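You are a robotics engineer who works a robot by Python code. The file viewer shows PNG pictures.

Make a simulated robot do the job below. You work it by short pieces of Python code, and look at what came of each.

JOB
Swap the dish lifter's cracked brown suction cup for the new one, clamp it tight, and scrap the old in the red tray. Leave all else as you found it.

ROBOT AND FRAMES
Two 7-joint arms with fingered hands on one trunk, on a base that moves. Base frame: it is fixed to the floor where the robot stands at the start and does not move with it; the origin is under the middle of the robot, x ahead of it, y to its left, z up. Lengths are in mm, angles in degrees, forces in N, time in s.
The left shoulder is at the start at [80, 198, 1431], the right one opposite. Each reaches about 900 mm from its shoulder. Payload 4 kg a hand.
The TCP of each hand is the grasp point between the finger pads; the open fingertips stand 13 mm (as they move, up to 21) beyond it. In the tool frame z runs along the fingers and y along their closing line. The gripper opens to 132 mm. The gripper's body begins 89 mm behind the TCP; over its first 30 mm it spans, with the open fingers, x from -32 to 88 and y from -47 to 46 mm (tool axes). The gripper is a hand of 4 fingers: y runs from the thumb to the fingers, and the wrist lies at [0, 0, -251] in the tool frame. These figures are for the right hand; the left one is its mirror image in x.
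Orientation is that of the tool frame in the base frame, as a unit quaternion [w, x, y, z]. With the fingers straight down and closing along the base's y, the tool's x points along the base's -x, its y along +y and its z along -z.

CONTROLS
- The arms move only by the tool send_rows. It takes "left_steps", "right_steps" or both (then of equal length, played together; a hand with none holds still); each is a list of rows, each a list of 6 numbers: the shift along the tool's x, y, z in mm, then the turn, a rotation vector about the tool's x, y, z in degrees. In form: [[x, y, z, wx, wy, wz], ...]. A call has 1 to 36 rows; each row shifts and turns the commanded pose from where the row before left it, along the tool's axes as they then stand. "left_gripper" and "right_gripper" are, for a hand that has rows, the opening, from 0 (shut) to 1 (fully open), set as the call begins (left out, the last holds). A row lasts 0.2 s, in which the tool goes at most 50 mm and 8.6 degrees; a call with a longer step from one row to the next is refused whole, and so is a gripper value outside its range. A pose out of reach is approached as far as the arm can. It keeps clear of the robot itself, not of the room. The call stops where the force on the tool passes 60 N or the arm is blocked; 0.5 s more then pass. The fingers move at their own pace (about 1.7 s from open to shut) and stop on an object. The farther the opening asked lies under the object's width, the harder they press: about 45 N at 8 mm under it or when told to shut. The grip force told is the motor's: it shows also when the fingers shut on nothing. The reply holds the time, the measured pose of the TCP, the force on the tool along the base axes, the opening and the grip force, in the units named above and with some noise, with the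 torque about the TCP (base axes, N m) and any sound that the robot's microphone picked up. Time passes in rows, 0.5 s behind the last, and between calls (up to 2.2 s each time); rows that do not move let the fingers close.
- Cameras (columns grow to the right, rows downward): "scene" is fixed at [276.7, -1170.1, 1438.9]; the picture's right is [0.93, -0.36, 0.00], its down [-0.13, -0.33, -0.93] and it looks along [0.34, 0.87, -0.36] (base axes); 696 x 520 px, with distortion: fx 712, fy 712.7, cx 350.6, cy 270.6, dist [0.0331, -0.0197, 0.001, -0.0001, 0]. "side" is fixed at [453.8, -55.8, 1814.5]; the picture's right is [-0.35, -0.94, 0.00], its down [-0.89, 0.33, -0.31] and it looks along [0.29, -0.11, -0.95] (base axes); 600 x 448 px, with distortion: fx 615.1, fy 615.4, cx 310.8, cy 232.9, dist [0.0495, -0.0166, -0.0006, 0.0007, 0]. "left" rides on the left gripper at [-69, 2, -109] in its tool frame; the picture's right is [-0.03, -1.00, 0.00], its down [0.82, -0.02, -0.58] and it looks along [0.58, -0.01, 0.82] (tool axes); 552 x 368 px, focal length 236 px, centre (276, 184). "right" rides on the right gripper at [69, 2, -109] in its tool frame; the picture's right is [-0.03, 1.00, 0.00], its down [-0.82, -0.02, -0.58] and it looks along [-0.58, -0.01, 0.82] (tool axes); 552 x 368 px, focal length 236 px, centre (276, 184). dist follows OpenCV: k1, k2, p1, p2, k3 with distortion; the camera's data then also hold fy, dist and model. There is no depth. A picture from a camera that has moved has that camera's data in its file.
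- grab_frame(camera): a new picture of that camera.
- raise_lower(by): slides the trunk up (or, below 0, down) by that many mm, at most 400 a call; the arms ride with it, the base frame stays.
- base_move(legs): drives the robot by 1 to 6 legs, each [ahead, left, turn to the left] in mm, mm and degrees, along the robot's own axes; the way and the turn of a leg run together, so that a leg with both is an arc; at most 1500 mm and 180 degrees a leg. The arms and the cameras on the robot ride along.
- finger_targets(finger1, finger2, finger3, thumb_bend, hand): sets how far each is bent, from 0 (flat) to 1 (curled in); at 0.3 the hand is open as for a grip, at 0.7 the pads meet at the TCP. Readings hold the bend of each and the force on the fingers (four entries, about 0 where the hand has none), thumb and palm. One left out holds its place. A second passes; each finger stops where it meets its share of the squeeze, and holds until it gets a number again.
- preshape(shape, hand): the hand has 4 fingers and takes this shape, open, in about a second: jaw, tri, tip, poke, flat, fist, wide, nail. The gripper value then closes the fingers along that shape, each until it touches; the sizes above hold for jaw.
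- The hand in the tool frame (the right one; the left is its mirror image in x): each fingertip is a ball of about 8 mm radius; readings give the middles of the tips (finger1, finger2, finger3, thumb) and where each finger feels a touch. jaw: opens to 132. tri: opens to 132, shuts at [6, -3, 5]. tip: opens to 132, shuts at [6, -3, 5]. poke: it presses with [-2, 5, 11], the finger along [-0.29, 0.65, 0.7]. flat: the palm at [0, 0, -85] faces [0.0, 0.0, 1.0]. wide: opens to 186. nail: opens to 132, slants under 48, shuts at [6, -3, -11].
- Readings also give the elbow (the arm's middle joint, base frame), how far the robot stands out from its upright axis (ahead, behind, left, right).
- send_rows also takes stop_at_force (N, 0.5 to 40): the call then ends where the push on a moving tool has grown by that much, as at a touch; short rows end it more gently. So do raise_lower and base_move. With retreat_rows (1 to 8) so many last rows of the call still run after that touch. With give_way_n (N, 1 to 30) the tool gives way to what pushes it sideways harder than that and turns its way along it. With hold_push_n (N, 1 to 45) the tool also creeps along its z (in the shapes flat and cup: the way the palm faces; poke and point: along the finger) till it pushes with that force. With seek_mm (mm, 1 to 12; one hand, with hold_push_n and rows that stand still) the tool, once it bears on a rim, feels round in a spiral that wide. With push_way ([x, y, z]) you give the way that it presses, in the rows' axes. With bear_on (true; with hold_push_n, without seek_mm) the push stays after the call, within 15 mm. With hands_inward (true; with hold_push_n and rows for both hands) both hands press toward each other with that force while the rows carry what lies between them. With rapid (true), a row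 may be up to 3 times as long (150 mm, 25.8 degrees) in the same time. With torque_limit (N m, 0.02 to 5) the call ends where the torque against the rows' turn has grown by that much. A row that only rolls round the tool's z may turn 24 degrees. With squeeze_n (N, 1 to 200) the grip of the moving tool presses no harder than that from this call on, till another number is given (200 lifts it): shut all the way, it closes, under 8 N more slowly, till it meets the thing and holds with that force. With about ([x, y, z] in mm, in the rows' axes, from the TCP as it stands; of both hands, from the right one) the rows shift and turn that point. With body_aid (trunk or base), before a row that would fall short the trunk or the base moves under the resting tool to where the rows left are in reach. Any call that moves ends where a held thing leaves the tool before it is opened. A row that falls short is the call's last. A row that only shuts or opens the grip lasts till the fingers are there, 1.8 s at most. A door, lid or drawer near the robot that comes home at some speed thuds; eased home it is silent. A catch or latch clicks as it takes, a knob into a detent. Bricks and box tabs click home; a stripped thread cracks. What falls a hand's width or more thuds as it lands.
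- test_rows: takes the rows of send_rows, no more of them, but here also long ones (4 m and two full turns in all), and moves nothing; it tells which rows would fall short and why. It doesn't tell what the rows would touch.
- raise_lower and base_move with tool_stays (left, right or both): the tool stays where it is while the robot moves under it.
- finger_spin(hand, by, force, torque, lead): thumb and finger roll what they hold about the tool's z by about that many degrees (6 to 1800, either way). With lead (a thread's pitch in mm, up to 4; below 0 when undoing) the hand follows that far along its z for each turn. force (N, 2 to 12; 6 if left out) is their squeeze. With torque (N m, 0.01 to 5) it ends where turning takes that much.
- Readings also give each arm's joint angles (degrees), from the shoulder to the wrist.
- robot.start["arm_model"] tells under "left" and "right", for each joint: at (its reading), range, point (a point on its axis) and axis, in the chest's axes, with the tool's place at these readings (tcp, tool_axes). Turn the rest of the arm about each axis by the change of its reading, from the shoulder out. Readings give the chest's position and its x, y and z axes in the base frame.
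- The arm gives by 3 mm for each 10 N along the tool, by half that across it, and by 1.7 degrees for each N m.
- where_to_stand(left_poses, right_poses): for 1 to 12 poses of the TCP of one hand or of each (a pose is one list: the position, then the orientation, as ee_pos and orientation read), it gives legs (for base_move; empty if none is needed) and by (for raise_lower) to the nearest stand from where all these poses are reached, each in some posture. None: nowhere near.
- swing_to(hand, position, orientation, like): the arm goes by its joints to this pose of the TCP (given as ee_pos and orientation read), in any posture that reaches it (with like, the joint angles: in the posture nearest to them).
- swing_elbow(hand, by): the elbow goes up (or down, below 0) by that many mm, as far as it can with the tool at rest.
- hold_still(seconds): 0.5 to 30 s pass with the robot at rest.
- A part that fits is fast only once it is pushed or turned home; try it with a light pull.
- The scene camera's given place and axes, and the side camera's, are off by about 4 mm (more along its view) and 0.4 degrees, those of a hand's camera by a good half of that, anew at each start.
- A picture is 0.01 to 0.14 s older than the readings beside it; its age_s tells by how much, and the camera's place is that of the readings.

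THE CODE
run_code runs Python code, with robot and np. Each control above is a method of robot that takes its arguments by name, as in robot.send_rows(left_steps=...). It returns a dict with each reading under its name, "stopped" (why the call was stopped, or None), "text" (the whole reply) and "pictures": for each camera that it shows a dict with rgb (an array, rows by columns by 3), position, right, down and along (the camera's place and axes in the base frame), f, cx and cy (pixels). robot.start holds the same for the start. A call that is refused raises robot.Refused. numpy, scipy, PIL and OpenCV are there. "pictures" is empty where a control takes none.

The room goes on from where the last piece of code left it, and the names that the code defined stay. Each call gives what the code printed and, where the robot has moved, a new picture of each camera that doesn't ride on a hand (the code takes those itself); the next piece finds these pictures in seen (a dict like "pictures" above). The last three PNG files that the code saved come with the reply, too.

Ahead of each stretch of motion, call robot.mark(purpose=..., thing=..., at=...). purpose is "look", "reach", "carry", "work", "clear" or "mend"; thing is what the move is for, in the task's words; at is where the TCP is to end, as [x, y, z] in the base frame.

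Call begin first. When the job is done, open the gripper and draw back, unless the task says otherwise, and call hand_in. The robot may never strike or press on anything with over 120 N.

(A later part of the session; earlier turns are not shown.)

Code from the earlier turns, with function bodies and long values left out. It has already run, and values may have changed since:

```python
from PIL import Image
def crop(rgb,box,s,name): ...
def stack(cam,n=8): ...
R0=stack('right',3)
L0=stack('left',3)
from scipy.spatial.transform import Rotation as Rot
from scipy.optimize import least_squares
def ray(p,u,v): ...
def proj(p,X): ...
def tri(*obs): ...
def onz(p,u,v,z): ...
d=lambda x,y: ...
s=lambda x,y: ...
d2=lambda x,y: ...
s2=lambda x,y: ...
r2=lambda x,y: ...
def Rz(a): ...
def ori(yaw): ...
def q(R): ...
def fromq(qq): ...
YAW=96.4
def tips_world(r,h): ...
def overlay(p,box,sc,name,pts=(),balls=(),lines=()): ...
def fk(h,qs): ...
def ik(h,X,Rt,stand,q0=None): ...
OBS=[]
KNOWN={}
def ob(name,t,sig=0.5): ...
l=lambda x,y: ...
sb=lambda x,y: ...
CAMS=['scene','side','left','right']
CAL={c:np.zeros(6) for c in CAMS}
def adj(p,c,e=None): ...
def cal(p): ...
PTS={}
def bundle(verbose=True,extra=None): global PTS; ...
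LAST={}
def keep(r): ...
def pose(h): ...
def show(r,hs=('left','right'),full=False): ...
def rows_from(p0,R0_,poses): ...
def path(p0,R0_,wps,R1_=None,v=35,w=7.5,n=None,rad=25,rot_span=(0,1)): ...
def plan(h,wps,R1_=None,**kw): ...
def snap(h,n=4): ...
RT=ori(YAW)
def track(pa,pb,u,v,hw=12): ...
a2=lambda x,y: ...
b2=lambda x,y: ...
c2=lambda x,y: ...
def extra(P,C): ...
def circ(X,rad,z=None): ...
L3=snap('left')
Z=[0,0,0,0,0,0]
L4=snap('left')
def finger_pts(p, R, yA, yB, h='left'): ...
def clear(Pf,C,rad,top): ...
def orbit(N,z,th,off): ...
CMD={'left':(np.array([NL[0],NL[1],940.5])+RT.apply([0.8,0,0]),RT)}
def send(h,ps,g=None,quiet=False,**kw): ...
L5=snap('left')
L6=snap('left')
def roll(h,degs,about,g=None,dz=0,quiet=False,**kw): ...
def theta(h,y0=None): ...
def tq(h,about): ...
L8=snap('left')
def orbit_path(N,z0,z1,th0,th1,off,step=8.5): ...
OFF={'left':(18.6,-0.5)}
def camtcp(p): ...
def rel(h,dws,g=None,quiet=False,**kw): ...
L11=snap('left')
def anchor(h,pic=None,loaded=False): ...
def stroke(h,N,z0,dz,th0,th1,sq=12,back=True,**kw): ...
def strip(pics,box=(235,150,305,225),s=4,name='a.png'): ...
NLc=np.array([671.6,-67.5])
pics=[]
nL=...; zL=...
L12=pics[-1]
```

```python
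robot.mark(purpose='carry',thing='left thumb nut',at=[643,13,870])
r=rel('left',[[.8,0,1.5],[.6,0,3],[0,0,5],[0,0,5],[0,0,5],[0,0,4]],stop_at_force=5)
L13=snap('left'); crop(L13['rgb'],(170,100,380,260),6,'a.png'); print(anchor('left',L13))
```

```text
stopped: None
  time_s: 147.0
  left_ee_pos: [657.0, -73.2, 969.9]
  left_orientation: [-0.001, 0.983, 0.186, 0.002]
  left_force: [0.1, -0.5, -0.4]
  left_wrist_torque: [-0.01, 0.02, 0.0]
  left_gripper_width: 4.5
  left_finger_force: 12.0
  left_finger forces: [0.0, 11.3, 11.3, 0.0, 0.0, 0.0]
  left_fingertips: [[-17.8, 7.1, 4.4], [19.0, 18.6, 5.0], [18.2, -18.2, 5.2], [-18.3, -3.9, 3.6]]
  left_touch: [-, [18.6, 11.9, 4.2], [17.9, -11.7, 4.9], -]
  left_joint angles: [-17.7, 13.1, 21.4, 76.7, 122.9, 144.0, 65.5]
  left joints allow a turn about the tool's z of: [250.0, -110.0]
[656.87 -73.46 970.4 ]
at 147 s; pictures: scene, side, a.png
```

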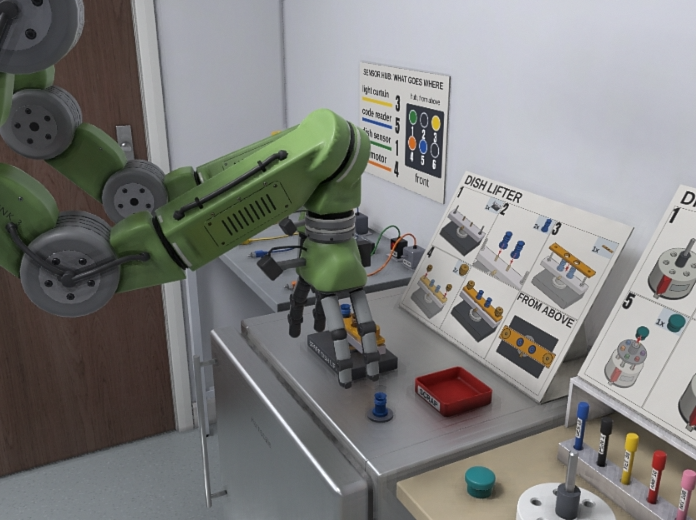

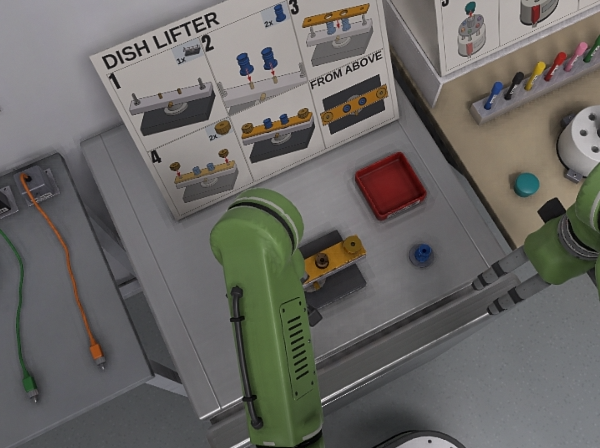

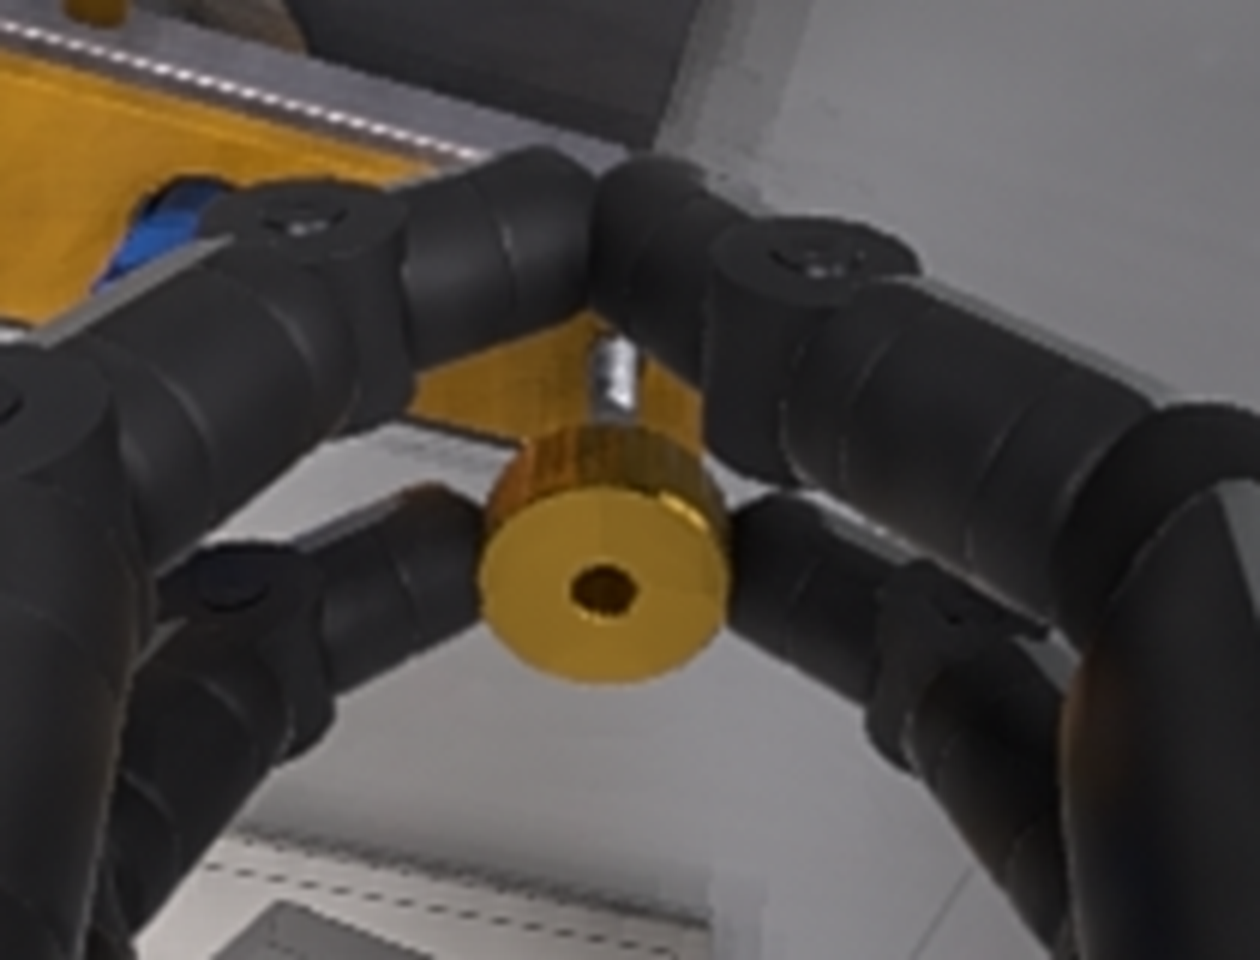

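```python
OFF['right']=(-18.4,0.0)
def send2(pl,pr,gl=None,gr=None,quiet=False,**kw):
    n=max(len(pl),len(pr)); pl=pl+[pl[-1]]*(n-len(pl)); pr=pr+[pr[-1]]*(n-len(pr))
    a={'left_steps':rows_from(*CMD['left'],pl),'right_steps':rows_from(*CMD['right'],pr)}
    t=robot.test_rows(**a)['text']
    if 'every row is in reach' not in t: print(t); raise SystemExit('reach')
    if gl is not None:a['left_gripper']=gl
    if gr is not None:a['right_gripper']=gr
    r=robot.send_rows(**a,**kw); CMD['left']=(np.array(pl[-1][0]),pl[-1][1]); CMD['right']=(np.array(pr[-1][0]),pr[-1][1])
    if quiet: keep(r)
    else: show(r)
    return r
def at(h,N,z,th,off=None):
    off=OFF[h] if off is None else off; R=ori(YAW+th); return np.array([N[0],N[1],z])-R.apply([off[0],off[1],0]),R
anchor('right')
PARKL=np.array([660,20.])
XL,RL=at('left',PARKL,880,105)
pl=path(*CMD['left'],[XL+[0,-8,95],XL],RL,rad=45,n=12)
NRc=np.array([688.0,-211.0])
XR,RR=at('right',NRc,972,-105)
pr=path(*CMD['right'],[XR+[-20,-25,25],XR],RR,rad=40,n=12)
robot.mark(purpose='carry',thing='left thumb nut',at=XL.tolist())
r=send2(pl,pr,gr=0.3)
R2=snap('right'); L14=snap('left'); crop(R2['rgb'],(170,80,380,240),6,'a.png'); crop(L14['rgb'],(0,0,552,368),2,'b.png')
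```

```text
stopped: None
  time_s: 150.6
  left_ee_pos: [641.2, 11.4, 879.6]
  left_orientation: [0.0, 0.983, 0.185, 0.001]
  left_force: [-0.3, 0.3, -0.3]
  left_wrist_torque: [-0.01, 0.0, -0.04]
  left_gripper_width: 4.5
  left_finger_force: 12.1
  left_finger forces: [0.1, 11.2, 11.1, 0.1, 0.0, 0.0]
  left_fingertips: [[-17.8, 7.1, 4.4], [19.0, 18.6, 5.0], [18.2, -18.2, 5.2], [-18.3, -3.9, 3.6]]
  left_touch: [-, [19.7, 12.5, 5.2], [17.9, -12.5, 5.3], -]
  left_joint angles: [-6.9, 12.3, 8.6, 77.4, 138.3, 121.4, 70.1]
  right_ee_pos: [668.3, -207.1, 973.5]
  right_orientation: [0.001, 0.074, 0.997, -0.001]
  right_force: [0.8, -0.2, -0.1]
  right_wrist_torque: [-0.01, -0.03, 0.0]
  right_gripper_width: 39.1
  right_finger_force: 0.1
  right_finger forces: [0.0, 0.0, 0.0, 0.0, 0.0, 0.0]
  right_fingertips: [[17.2, 27.8, 4.6], [-18.3, 27.7, 5.2], [-17.7, -27.0, 5.2], [17.8, -27.8, 3.8]]
  right_joint angles: [-15.6, 4.3, 38.3, 65.6, 127.0, 138.4, 67.7]
  left joints allow a turn about the tool's z of: [240.0, -100.0]
  right joints allow a turn about the tool's z of: [110.0, -250.0]
at 151 s; pictures: scene, side, a.png, b.png
```

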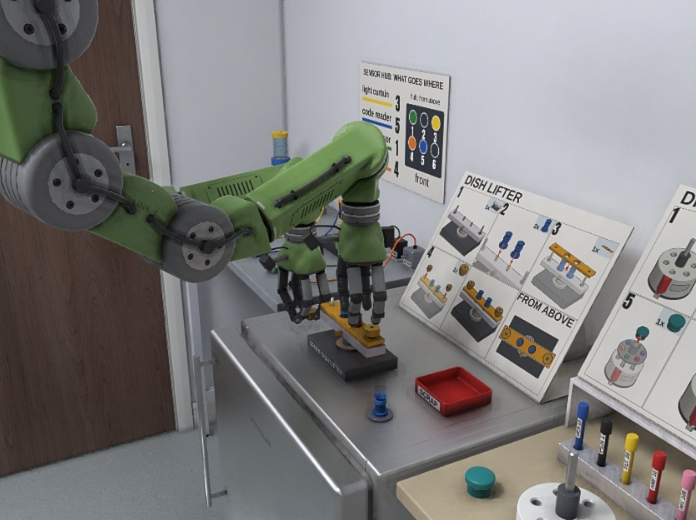

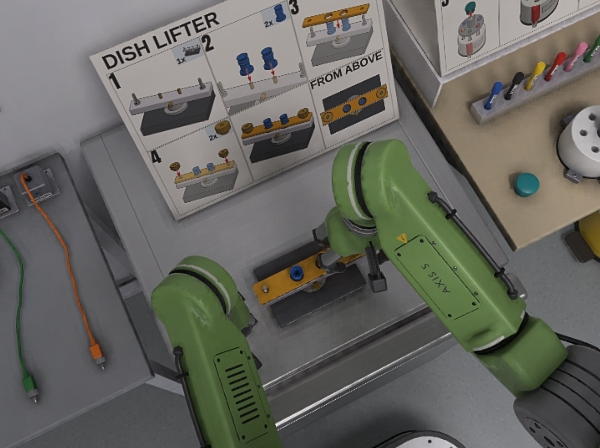

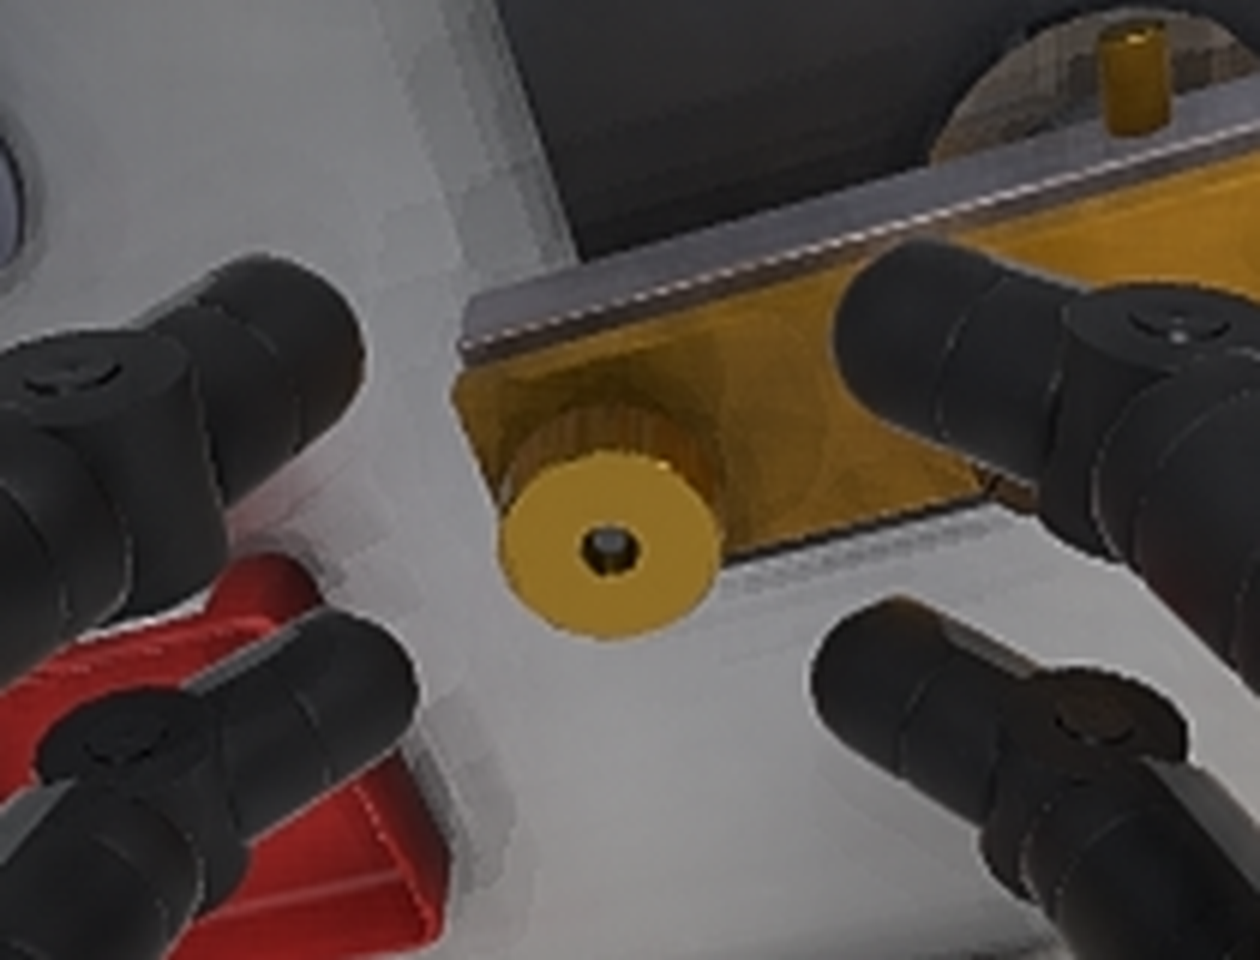

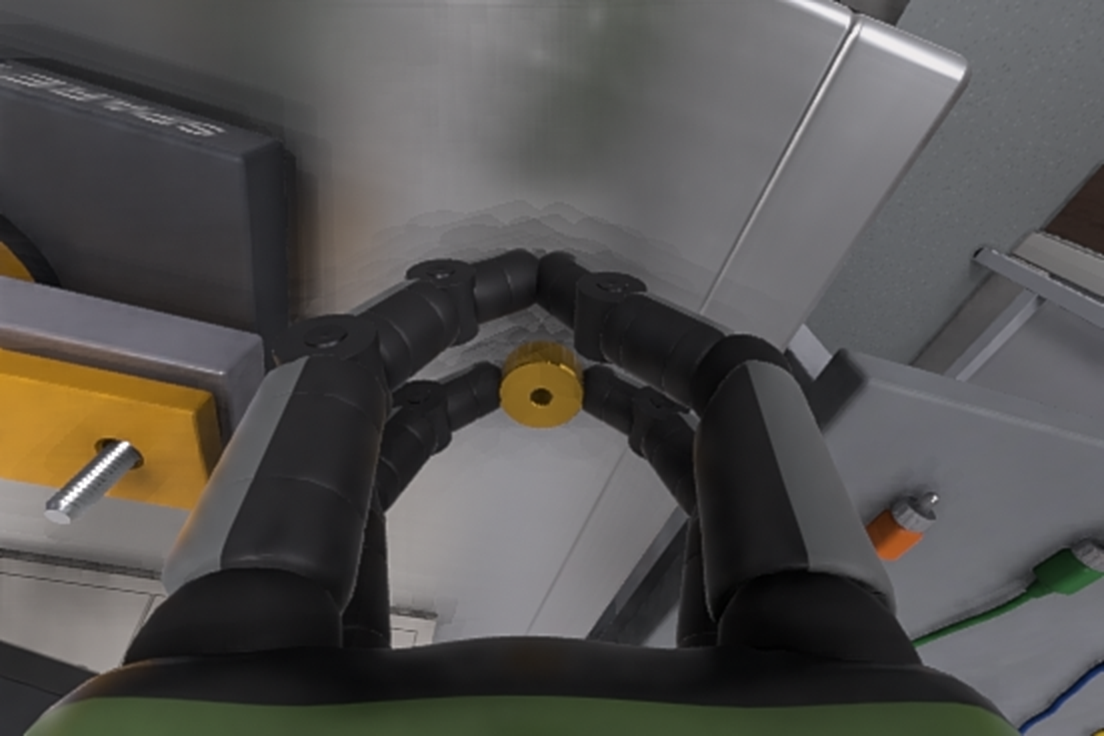

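```python
r=rel('left',[[0,0,-3]]*2+[[0,0,-1.5]]*8,stop_at_force=2.5)
L15=snap('left'); print(anchor('left',L15)); ZPARK=CMD['left'][0][2]
def fake(h):
    ref={'left':L0,'right':R0}[h]; sx=-1 if h=='left' else 1
    al=np.array([-sx*0.5772,-0.0150,0.8165]); rt=np.array([-0.0260,sx*0.9997,0.]); rt-=al*rt.dot(al)/al.dot(al); al/=np.linalg.norm(al); rt/=np.linalg.norm(rt)
    return dict(position=np.array([69.*sx,2,-109]),right=rt,down=np.cross(al,rt),along=al,f=236.4,cx=276.,cy=184.,cam=h,exact=True)
FK={h:fake(h) for h in('left','right')}
import inspect
def bundle(verbose=True,extra=None):
    global PTS
    names=sorted({o[0] for o in OBS}-set(KNOWN)); frames=[]
    for o in OBS:
        if o[1]['cam'] in('left','right') and not o[1].get('exact') and not any(o[1] is f for f in frames): frames.append(o[1])
    fi={id(f):i for i,f in enumerate(frames)}; X0=[]
    for n in names:
        oo=[(o[1],o[2],o[3]) for o in OBS if o[0]==n]
        X0.append(PTS[n] if n in PTS else (tri(*oo)[0] if len(oo)>1 else onz(*oo[0],920)))
    x0=np.r_[np.concatenate([CAL[c] for c in CAMS]),np.zeros(6*len(frames)),np.ravel(X0)]
    sg=np.r_[[3,3,5,.3,.3,.3]*2,[1.5,1.5,3,.18,.18,.18]*2,[.7,.7,.7,.12,.12,.12]*len(frames)]; nc=len(sg)
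    def f(x):
        C={c:x[6*i:6*i+6] for i,c in enumerate(CAMS)}; Pn=dict(KNOWN); Pn.update(zip(names,x[nc:].reshape(-1,3)))
        cache={};res=[x[:nc]/sg]
        for n,p,u,v,s_ in OBS:
            if id(p) not in cache: cache[id(p)]=adj(p,C[p['cam']],x[24+6*fi[id(p)]:30+6*fi[id(p)]] if id(p) in fi else None)
            res.append((proj(cache[id(p)],Pn[n])-[u,v])/s_)
        if extra: res.append(extra(Pn,C))
        return np.concatenate(res)
    r=least_squares(f,x0,loss='soft_l1',f_scale=2)
    for i,c in enumerate(CAMS): CAL[c]=r.x[6*i:6*i+6]
    PTS=dict(zip(names,r.x[nc:].reshape(-1,3)))
    sd=np.sqrt(np.diag(np.linalg.pinv(r.jac.T@r.jac)))[nc:].reshape(-1,3)
    if verbose:
        for c in CAMS: print(c,CAL[c])
        for n,s_ in zip(names,sd):
            if not n.startswith(('tray','base')): print(n,PTS[n].round(1),s_.round(1))
        rr=r.fun[nc:nc+2*len(OBS)].reshape(-1,2)
        print('big',[(o[0],o[1]['cam'],e.round(1)) for o,e in zip(OBS,rr) if np.abs(e).max()>2], 'rms',rr.std())
OBS=[o for o in OBS if o[0] not in('m1','m2')]
KNOWN['tp']=np.array([18,0,5.]);KNOWN['tm']=np.array([-18,0,5.])
ob('tp',(FK['left'],270.7,192.3),.7);ob('tm',(FK['left'],271.4,138.5),.8);ob('tm',(FK['right'],272.5,194.0),.7);ob('tp',(FK['right'],270.2,136.2),.8)
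ob('nutL',(L3,190+568/7,100+504/7),.3);ob('nutL',(L5,170+605/6,100+587/6),.3);ob('nutL',(L6,170+608/6,100+592/6),.3);ob('nutL',(L4,190+565/7,100+517/7),.3)
ob('barBL',(L5,170+436/6,100+398/6),.6)
ob('nutR',(R2,170+610/6,80+550/6),.3);ob('barFR',(R2,170+453/6,80+400/6),.7)
bundle(extra=extra)
print(anchor('right',R2),onz(cal(R2),170+610/6,80+550/6,PTS['nutR'][2]))
```

```text
stopped: stopped in row 9 (left hand): the force on the tool changed by as much as was asked; the commanded pose now lies on the row's line, as far along as the tool got
  time_s: 152.9
  left_ee_pos: [641.9, 11.9, 868.0]
  left_orientation: [0.0, 0.983, 0.185, 0.001]
  left_force: [-0.2, -0.2, -0.5]
  left_wrist_torque: [-0.04, 0.0, -0.01]
  left_gripper_width: 4.6
  left_finger_force: 12.2
  left_finger forces: [0.0, 12.0, 11.8, 0.0, 0.1, 0.0]
  left_fingertips: [[-17.8, 7.1, 4.4], [17.7, 17.4, 4.9], [18.2, -18.2, 5.2], [-18.3, -3.9, 3.6]]
  left_touch: [-, [18.8, 12.6, 4.7], [18.7, -13.2, 5.4], -]
  left_joint angles: [-6.9, 13.0, 7.3, 75.9, 140.2, 118.1, 71.9]
  left joints allow a turn about the tool's z of: [250.0, -100.0]
  stopped in row 9 (left hand): the force on the tool changed by as much as was asked; the commanded pose now lies on the row's line, as far along as the tool got
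[642.05  11.9  867.74]
scene [ 1.99 -1.08  3.22 -0.02 -0.01 -0.04]
side [ 0.15 -0.74  1.45  0.24  0.1   0.17]
left [ 2.95  0.01 -5.33 -0.02  0.05 -0.02]
right [ 2.07 -0.28  1.79 -0.02  0.11  0.04]
barBL [685.5 -50.9 922.3] [0.5 0.5 0.9]
barBR [ 705.2 -225.9  922.7] [1.1 1.3 1.6]
barFL [654.9 -54.6 922.3] [0.6 0.6 0.9]
barFR [ 674.8 -228.7  922.3] [0.8 0.7 0.9]
blue [ 677.8 -118.4  942.4] [0.4 0.4 0.7]
brown [ 682.6 -160.4  942.4] [0.4 0.5 0.7]
disc [ 655.  -323.6  854. ] [0.9 1.  1.2]
new [ 655.6 -323.5  884.8] [0.7 0.8 0.9]
nutL [672.1 -67.7 941.1] [0.4 0.4 0.6]
nutR [ 688.2 -211.3  941.1] [0.5 0.6 0.6]
big [] rms 0.4176294116249317
[ 668.97 -207.68  972.8 ] [ 688.69 -211.79  941.14]
at 153 s; pictures: scene, side
```

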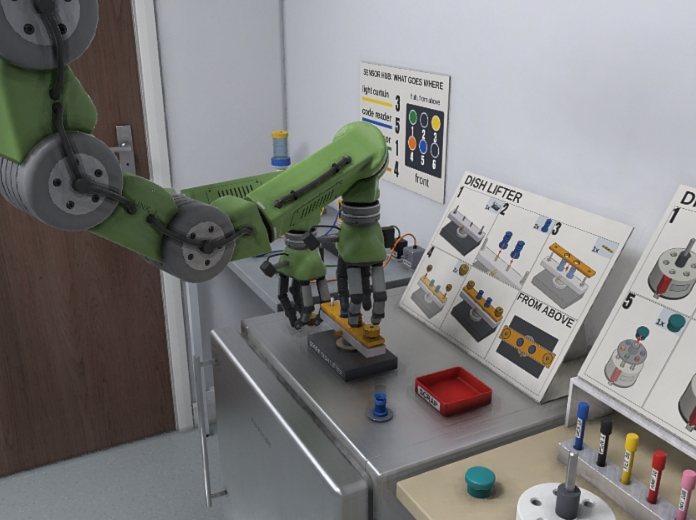

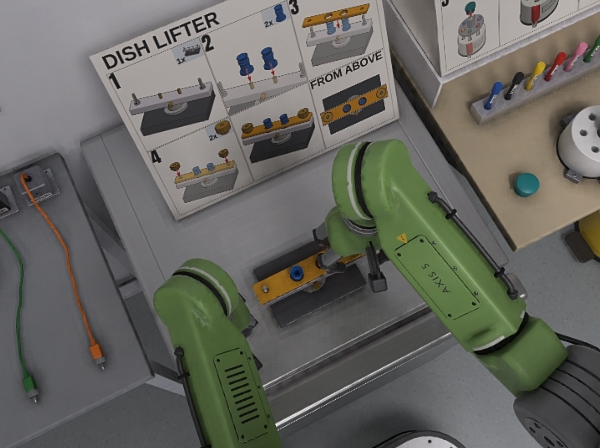

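```python
NRc=np.array([688.3,-211.5]); NLc=np.array([671.9,-67.6])
PARKL_pose=CMD['left']
XR,RR=at('right',NRc,940.8,-105)
pr=path(*CMD['right'],[XR+[0,0,16],XR],RR,rad=8,n=8)
XW=np.array([660,8,985.])
pl=[CMD['left']]*3+path(*CMD['left'],[CMD['left'][0]+[0,0,80],XW],RT,rad=30,rot_span=(0.25,1),w=8.2)
robot.mark(purpose='reach',thing='right thumb nut',at=XR.tolist())
r=send2(pl,pr,gl=0.4,gr=0.24,squeeze_n=200)
R3=snap('right'); L16=snap('left'); crop(R3['rgb'],(170,100,380,260),6,'a.png'); crop(L16['rgb'],(0,0,552,368),2,'b.png'); print(anchor('right',R3),XR,anchor('left',L16))
```

```text
stopped: None
  time_s: 159.1
  left_ee_pos: [658.9, 8.1, 985.0]
  left_orientation: [0.002, 0.747, -0.665, 0.002]
  left_force: [0.6, -0.2, 1.4]
  left_wrist_torque: [-0.03, 0.01, 0.0]
  left_gripper_width: 53.0
  left_finger_force: 0.0
  left_finger forces: [0.0, 0.0, 0.0, 0.0, 0.0, 0.1]
  left_fingertips: [[-17.8, 34.1, 5.4], [18.1, 35.5, 5.1], [17.8, -33.7, 5.8], [-18.2, -33.8, 4.9]]
  left_joint angles: [-7.3, 6.1, 35.8, 68.9, 123.7, 143.5, -49.1]
  right_ee_pos: [669.6, -209.4, 941.4]
  right_orientation: [0.001, 0.074, 0.997, -0.001]
  right_force: [-0.5, -0.7, -0.4]
  right_wrist_torque: [-0.02, 0.02, -0.02]
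  right_gripper_width: 30.5
  right_finger_force: 0.1
  right_finger forces: [0.0, 0.0, 0.0, 0.0, 0.0, 0.1]
  right_fingertips: [[17.9, 24.3, 4.9], [-17.6, 24.3, 5.2], [-18.1, -23.0, 5.3], [18.4, -23.7, 5.9]]
  right_joint angles: [-15.5, 5.8, 32.5, 65.8, 132.2, 130.9, 72.7]
  left joints allow a turn about the tool's z of: [130.0, -230.0]
  right joints allow a turn about the tool's z of: [100.0, -260.0]
[ 669.52 -208.63  941.32] [ 670.11 -208.75  940.8 ] [658.84   8.29 984.61]
at 159 s; pictures: scene, side, a.png, b.png
```

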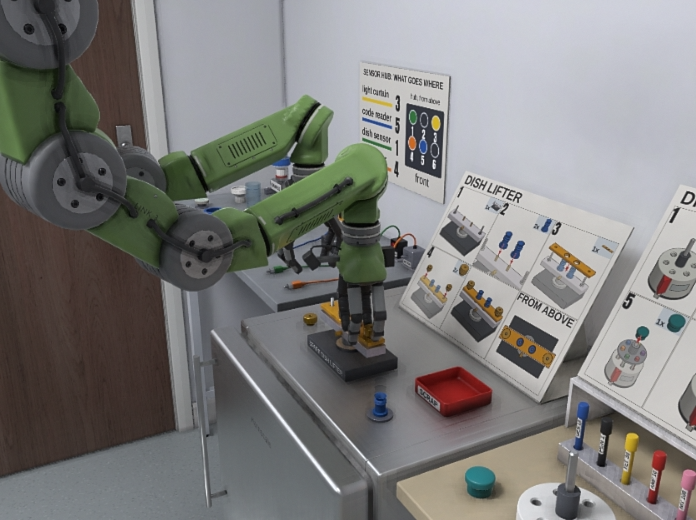

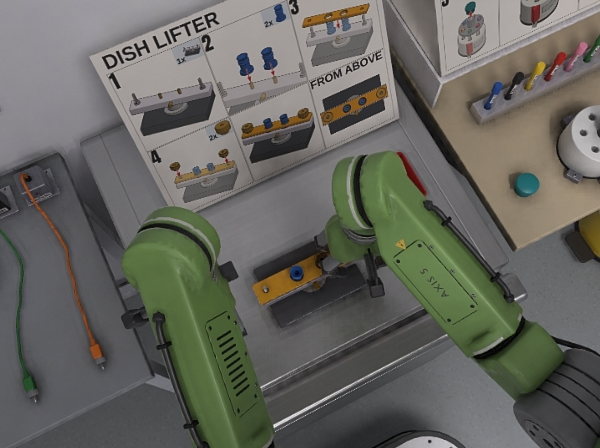

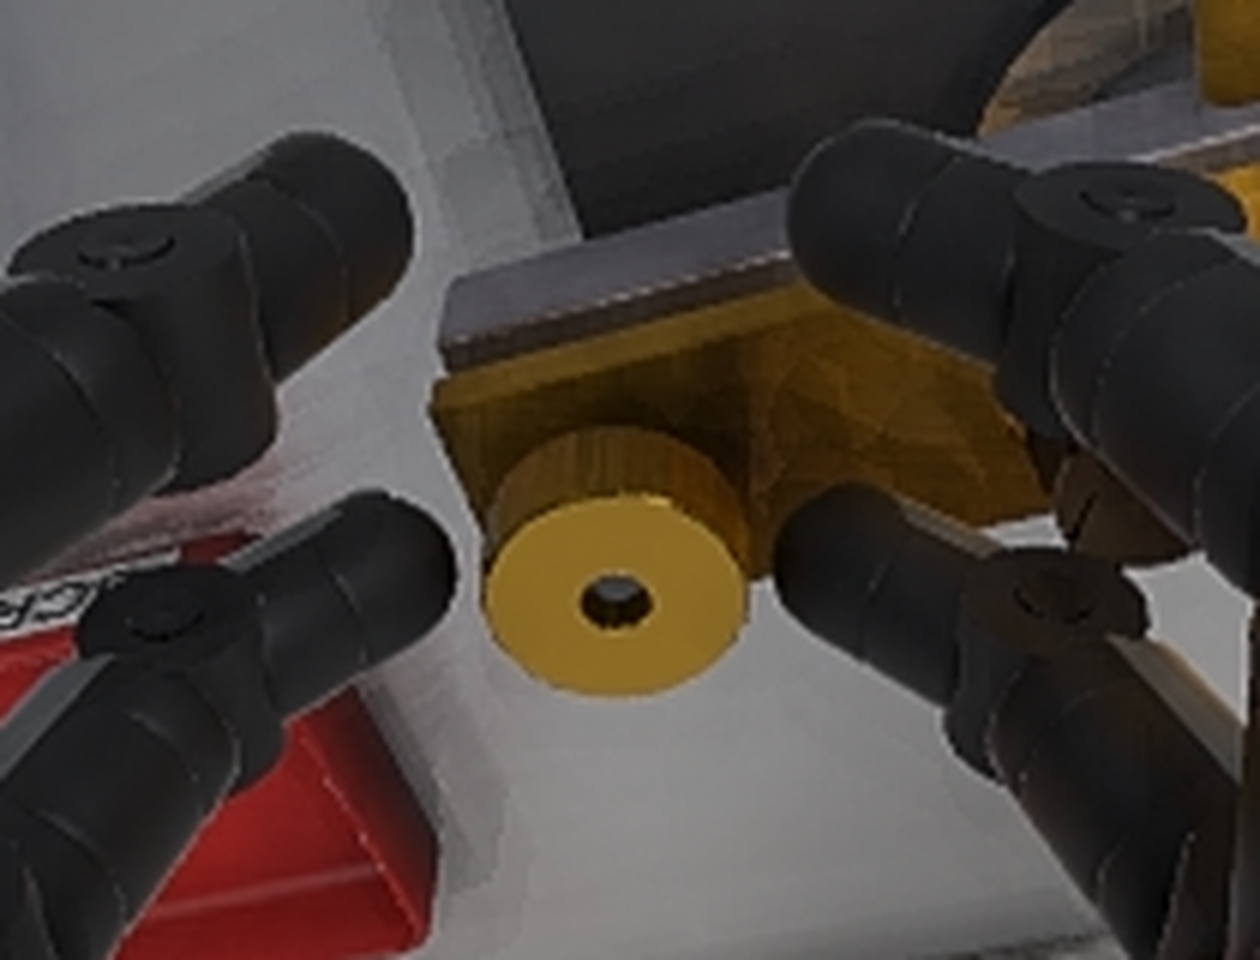

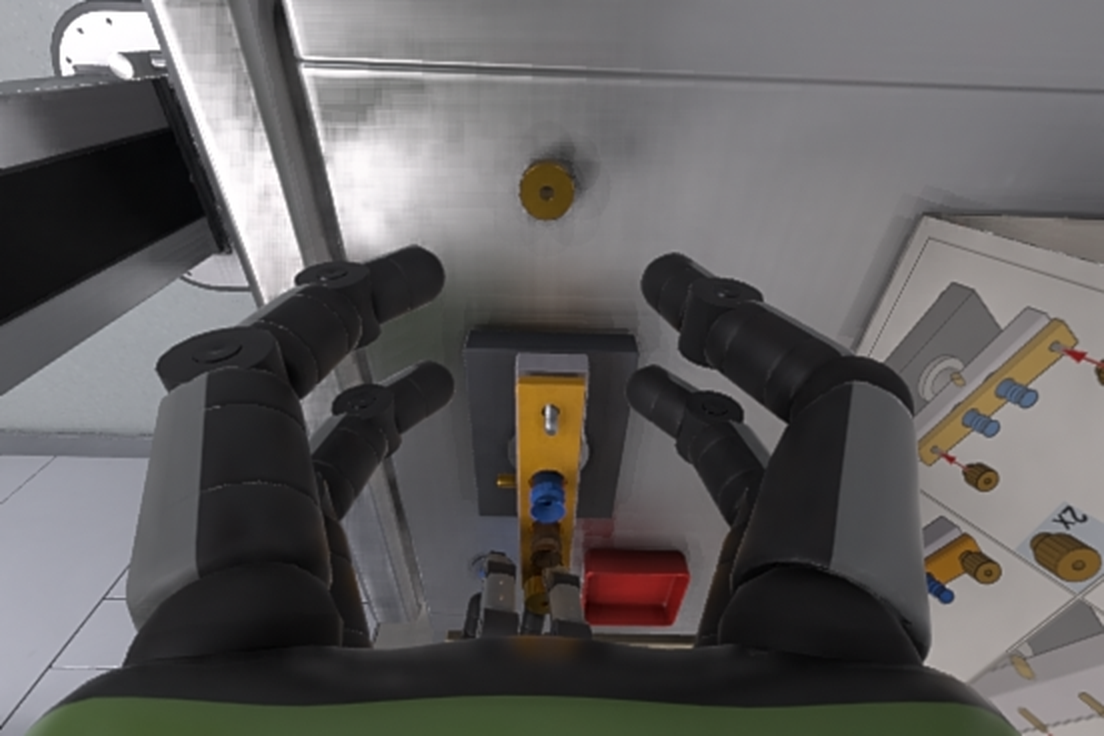

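```python
robot.mark(purpose='work',thing='right thumb nut',at=XR.tolist())
OFF['right']=(-18.9,0.0)
po=stroke('right',NRc,940.8,1.2,-105,107,sq=20,back=False); turnR=212; pics=[po]
OFF['right']=(-18.5,0.0)
for i in range(2):
    if LAST['stopped'] or max(map(abs,LAST['right_mean force']))>9: break
    po=stroke('right',NRc,940.5+turnR/360,1.7,-107,107); turnR+=214
    if po is None: break
    pics.append(po)
pics.append(snap('right')); print(turnR); strip(pics)
```

```text
t 166.3 start [ 669.5 -208.6  941.3] ab [-19.  -0.] | F [-4.64, 1.92, -0.42] Tz 0.01 z 940.9 th 107.0 [0.0, 16.6, 20.4, 0.0] [None, [-18.3, 12.2, 3.3], [-19.1, -12.4, 5.1], None] None []
t 184.6 start [ 672.3 -209.1  940.6] ab [-17.1   0.4] | F [-1.34, 2.65, -2.67] Tz -0.03 z 941.6 th 107.0 [0.1, 9.7, 12.7, 0.0] [None, [-18.3, 11.8, 5.0], [-19.2, -12.2, 6.0], None] None []
t 203.9 start [ 673.7 -208.8  942.6] ab [-16.3  -0. ] | F [-3.68, -0.16, -3.74] Tz -0.04 z 942.9 th 106.9 [0.0, 10.6, 10.7, 0.1] [None, [-16.4, 11.6, 4.9], [-17.5, -12.8, 5.0], None] None []
640
at 204 s; pictures: scene, side, a.png
```

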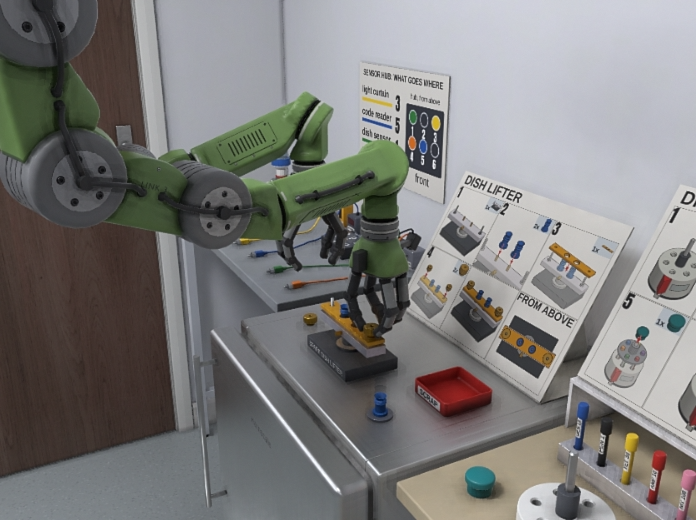

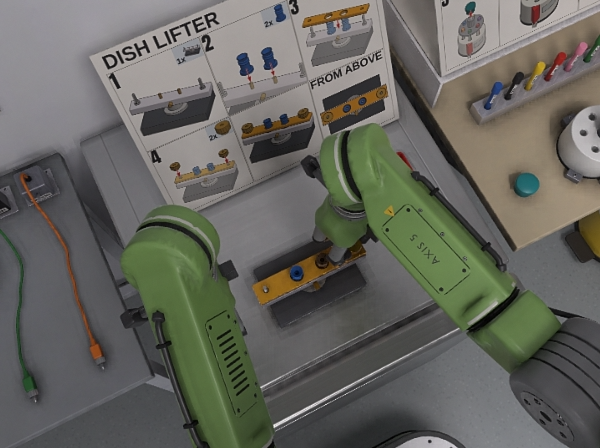

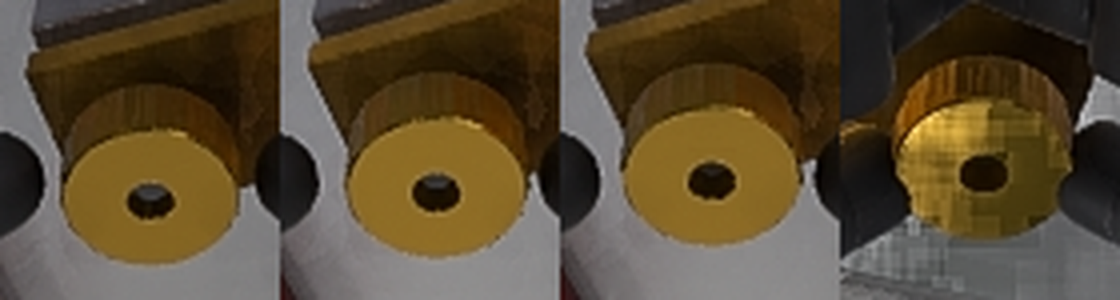

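```python
BIAS={'left':np.zeros(3),'right':np.array([2.6,-0.5,0])}
def back(h,N,z0,th0,g=0.24):
    anchor(h,loaded=True); thc=theta(h)
    ps=orbit_path(N,CMD[h][0][2],z0,thc,th0,OFF[h]); R=CMD[h][1]
    e=CMD[h][0]-(np.array([N[0],N[1],CMD[h][0][2]])-R.apply([*OFF[h],0])); n=len(ps); goal=ps[-1][0]
    ps=[CMD[h]]+[(p+e*max(0,1-(i+1)/4)-BIAS[h]*(i+1)/n,Rr) for i,(p,Rr) in enumerate(ps)]
    r=send(h,ps,g=g,quiet=True,squeeze_n=200)
    if r['stopped']: show(r,(h,)); return False
    X=anchor(h); BIAS[h]=BIAS[h]+0.35*(X-goal); return True
pics=[]
for i in range(4):
    z0=940.5+turnR/360
    if not back('right',NRc,z0,-107): break
    po=stroke('right',NRc,z0,1.9,-107,107,back=False); turnR+=214; pics.append(po)
    if LAST['stopped'] or max(map(abs,LAST['right_mean force']))>9 or LAST['right_mean force'][2]>-1.5: break
pics.append(snap('right')); print(turnR,BIAS); strip(pics)
```

```text
t 219.5 start [ 668.6 -205.9  943.4] ab [-19.6  -1.1] | F [3.2, 2.98, -4.16] Tz -0.06 z 944.4 th 107.0 [0.0, 8.6, 10.5, 0.1] [None, [-20.1, 11.1, 4.3], [-20.7, -14.1, 5.2], None] None []
t 234.8 start [ 666.9 -209.6  943.7] ab [-20.2   1.3] | F [6.1, 4.29, -3.23] Tz 0.02 z 944.0 th 107.5 [0.1, 10.2, 11.8, 0.0] [None, [-19.1, 14.2, 4.7], [-20.5, -11.3, 5.1], None] None []
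t 253.1 start [ 666.4 -208.   943.3] ab [-20.7   0.4] | F [6.79, 5.27, -5.14] Tz -0.01 z 943.9 th 106.7 [0.0, 9.9, 12.3, 0.0] [None, [-19.5, 12.2, 5.1], [-20.2, -13.2, 4.8], None] None []
t 268.1 start [ 669.8 -208.3  943.3] ab [-18.7   0.2] | F [-0.62, 1.52, -0.62] Tz -0.02 z 944.3 th 106.6 [0.0, 10.2, 12.0, 0.0] [None, [-18.9, 13.3, 4.4], [-17.5, -11.7, 5.8], None] None []
1496 {'left': array([0., 0., 0.]), 'right': array([-0.45, -0.32,  0.34])}
at 268 s; pictures: scene, side, a.png
```

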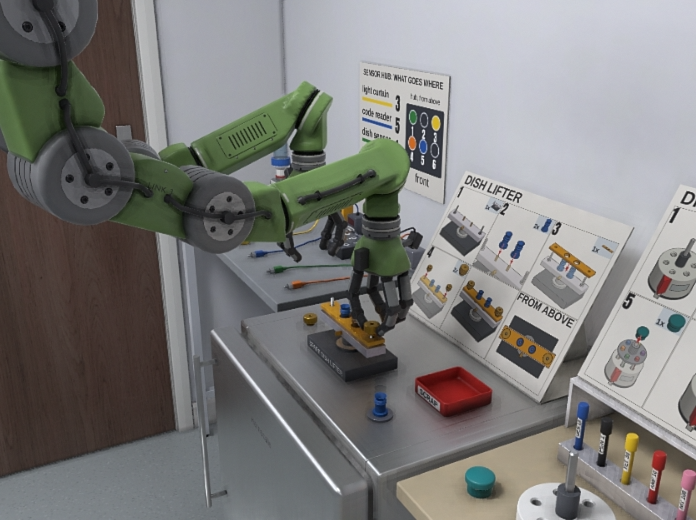

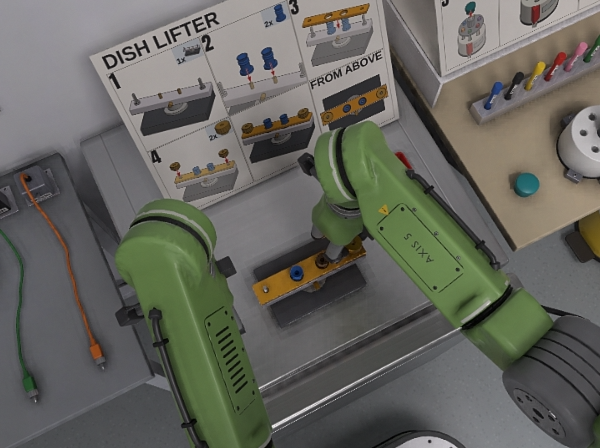

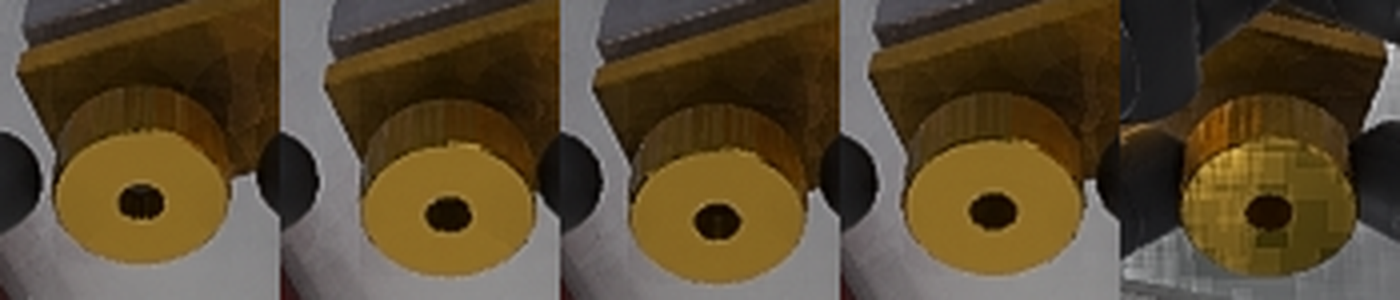

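```python
for k in('left_ee_pos','left_orientation','left_joint angles','chest position','trunk travel left (down, up)','robot x, y, heading','right_ee_pos','right_force'): print(k,LAST[k])
R4=pics[-1]; crop(R4['rgb'],(170,100,380,260),6,'a.png')
```

```text
left_ee_pos [658.8, 7.1, 1007.5]
left_orientation [0.002, 0.747, -0.665, 0.002]
left_joint angles [-7.3, 4.9, 40.5, 67.6, 119.6, 148.6, -53.1]
chest position [147.1, -189.3, 1432.1]
trunk travel left (down, up) [-842.0, -2.0]
robot x, y, heading [144.9, -192.6, 6.6]
right_ee_pos [704.3, -203.7, 944.3]
right_force [-0.5, 1.8, -0.3]
at 268 s; pictures: a.png
```

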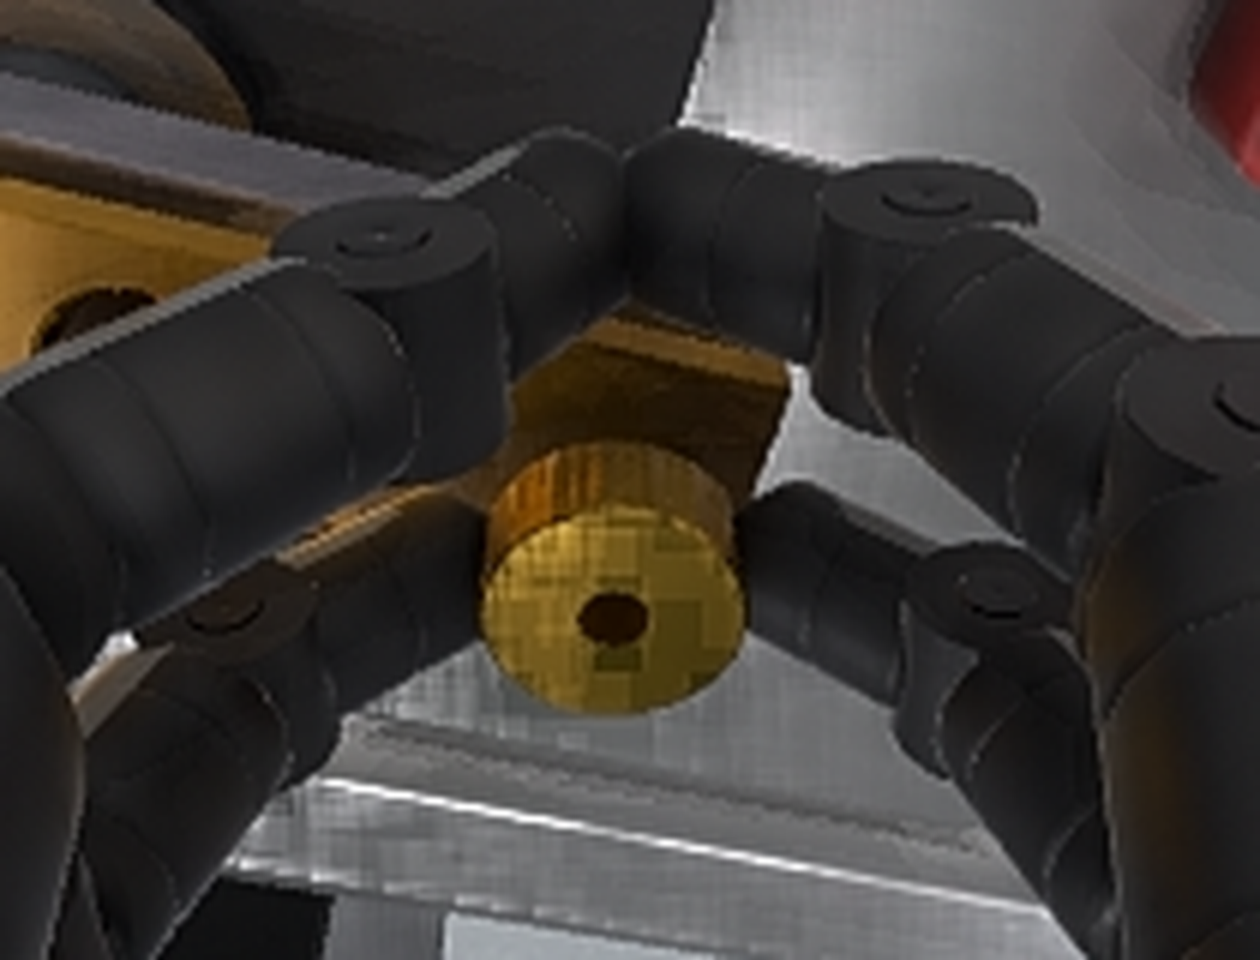

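```python
PARKR=np.array([610,-258.])
robot.mark(purpose='carry',thing='right thumb nut',at=at('right',PARKR,867,0)[0].tolist())
anchor('right',R4)
r=rel('right',[[0,.4,1.5],[0,.3,3],[0,0,5],[0,0,5],[0,0,5],[0,0,4]],stop_at_force=4)
R5=snap('right'); crop(R5['rgb'],(170,100,380,260),6,'a.png'); print(anchor('right',R5))
```

```text
stopped: None
  time_s: 269.7
  right_ee_pos: [705.4, -202.7, 968.5]
  right_orientation: [0.003, 0.98, 0.199, 0.0]
  right_force: [0.1, -0.1, -0.9]
  right_wrist_torque: [-0.04, -0.01, 0.0]
  right_gripper_width: 3.2
  right_finger_force: 12.4
  right_finger forces: [0.0, 11.0, 11.0, 0.1, 0.0, 0.1]
  right_fingertips: [[17.8, 8.0, 5.4], [-18.0, 17.7, 4.4], [-18.1, -16.9, 5.5], [17.7, -3.4, 5.6]]
  right_touch: [-, [-19.3, 13.3, 4.9], [-18.1, -12.2, 4.8], -]
  right_joint angles: [-14.6, 8.0, 48.0, 44.2, 135.9, 124.7, -135.6]
  right joints allow a turn about the tool's z of: [320.0, -40.0]
[ 705.18 -203.25  968.76]
at 270 s; pictures: scene, side, a.png
```

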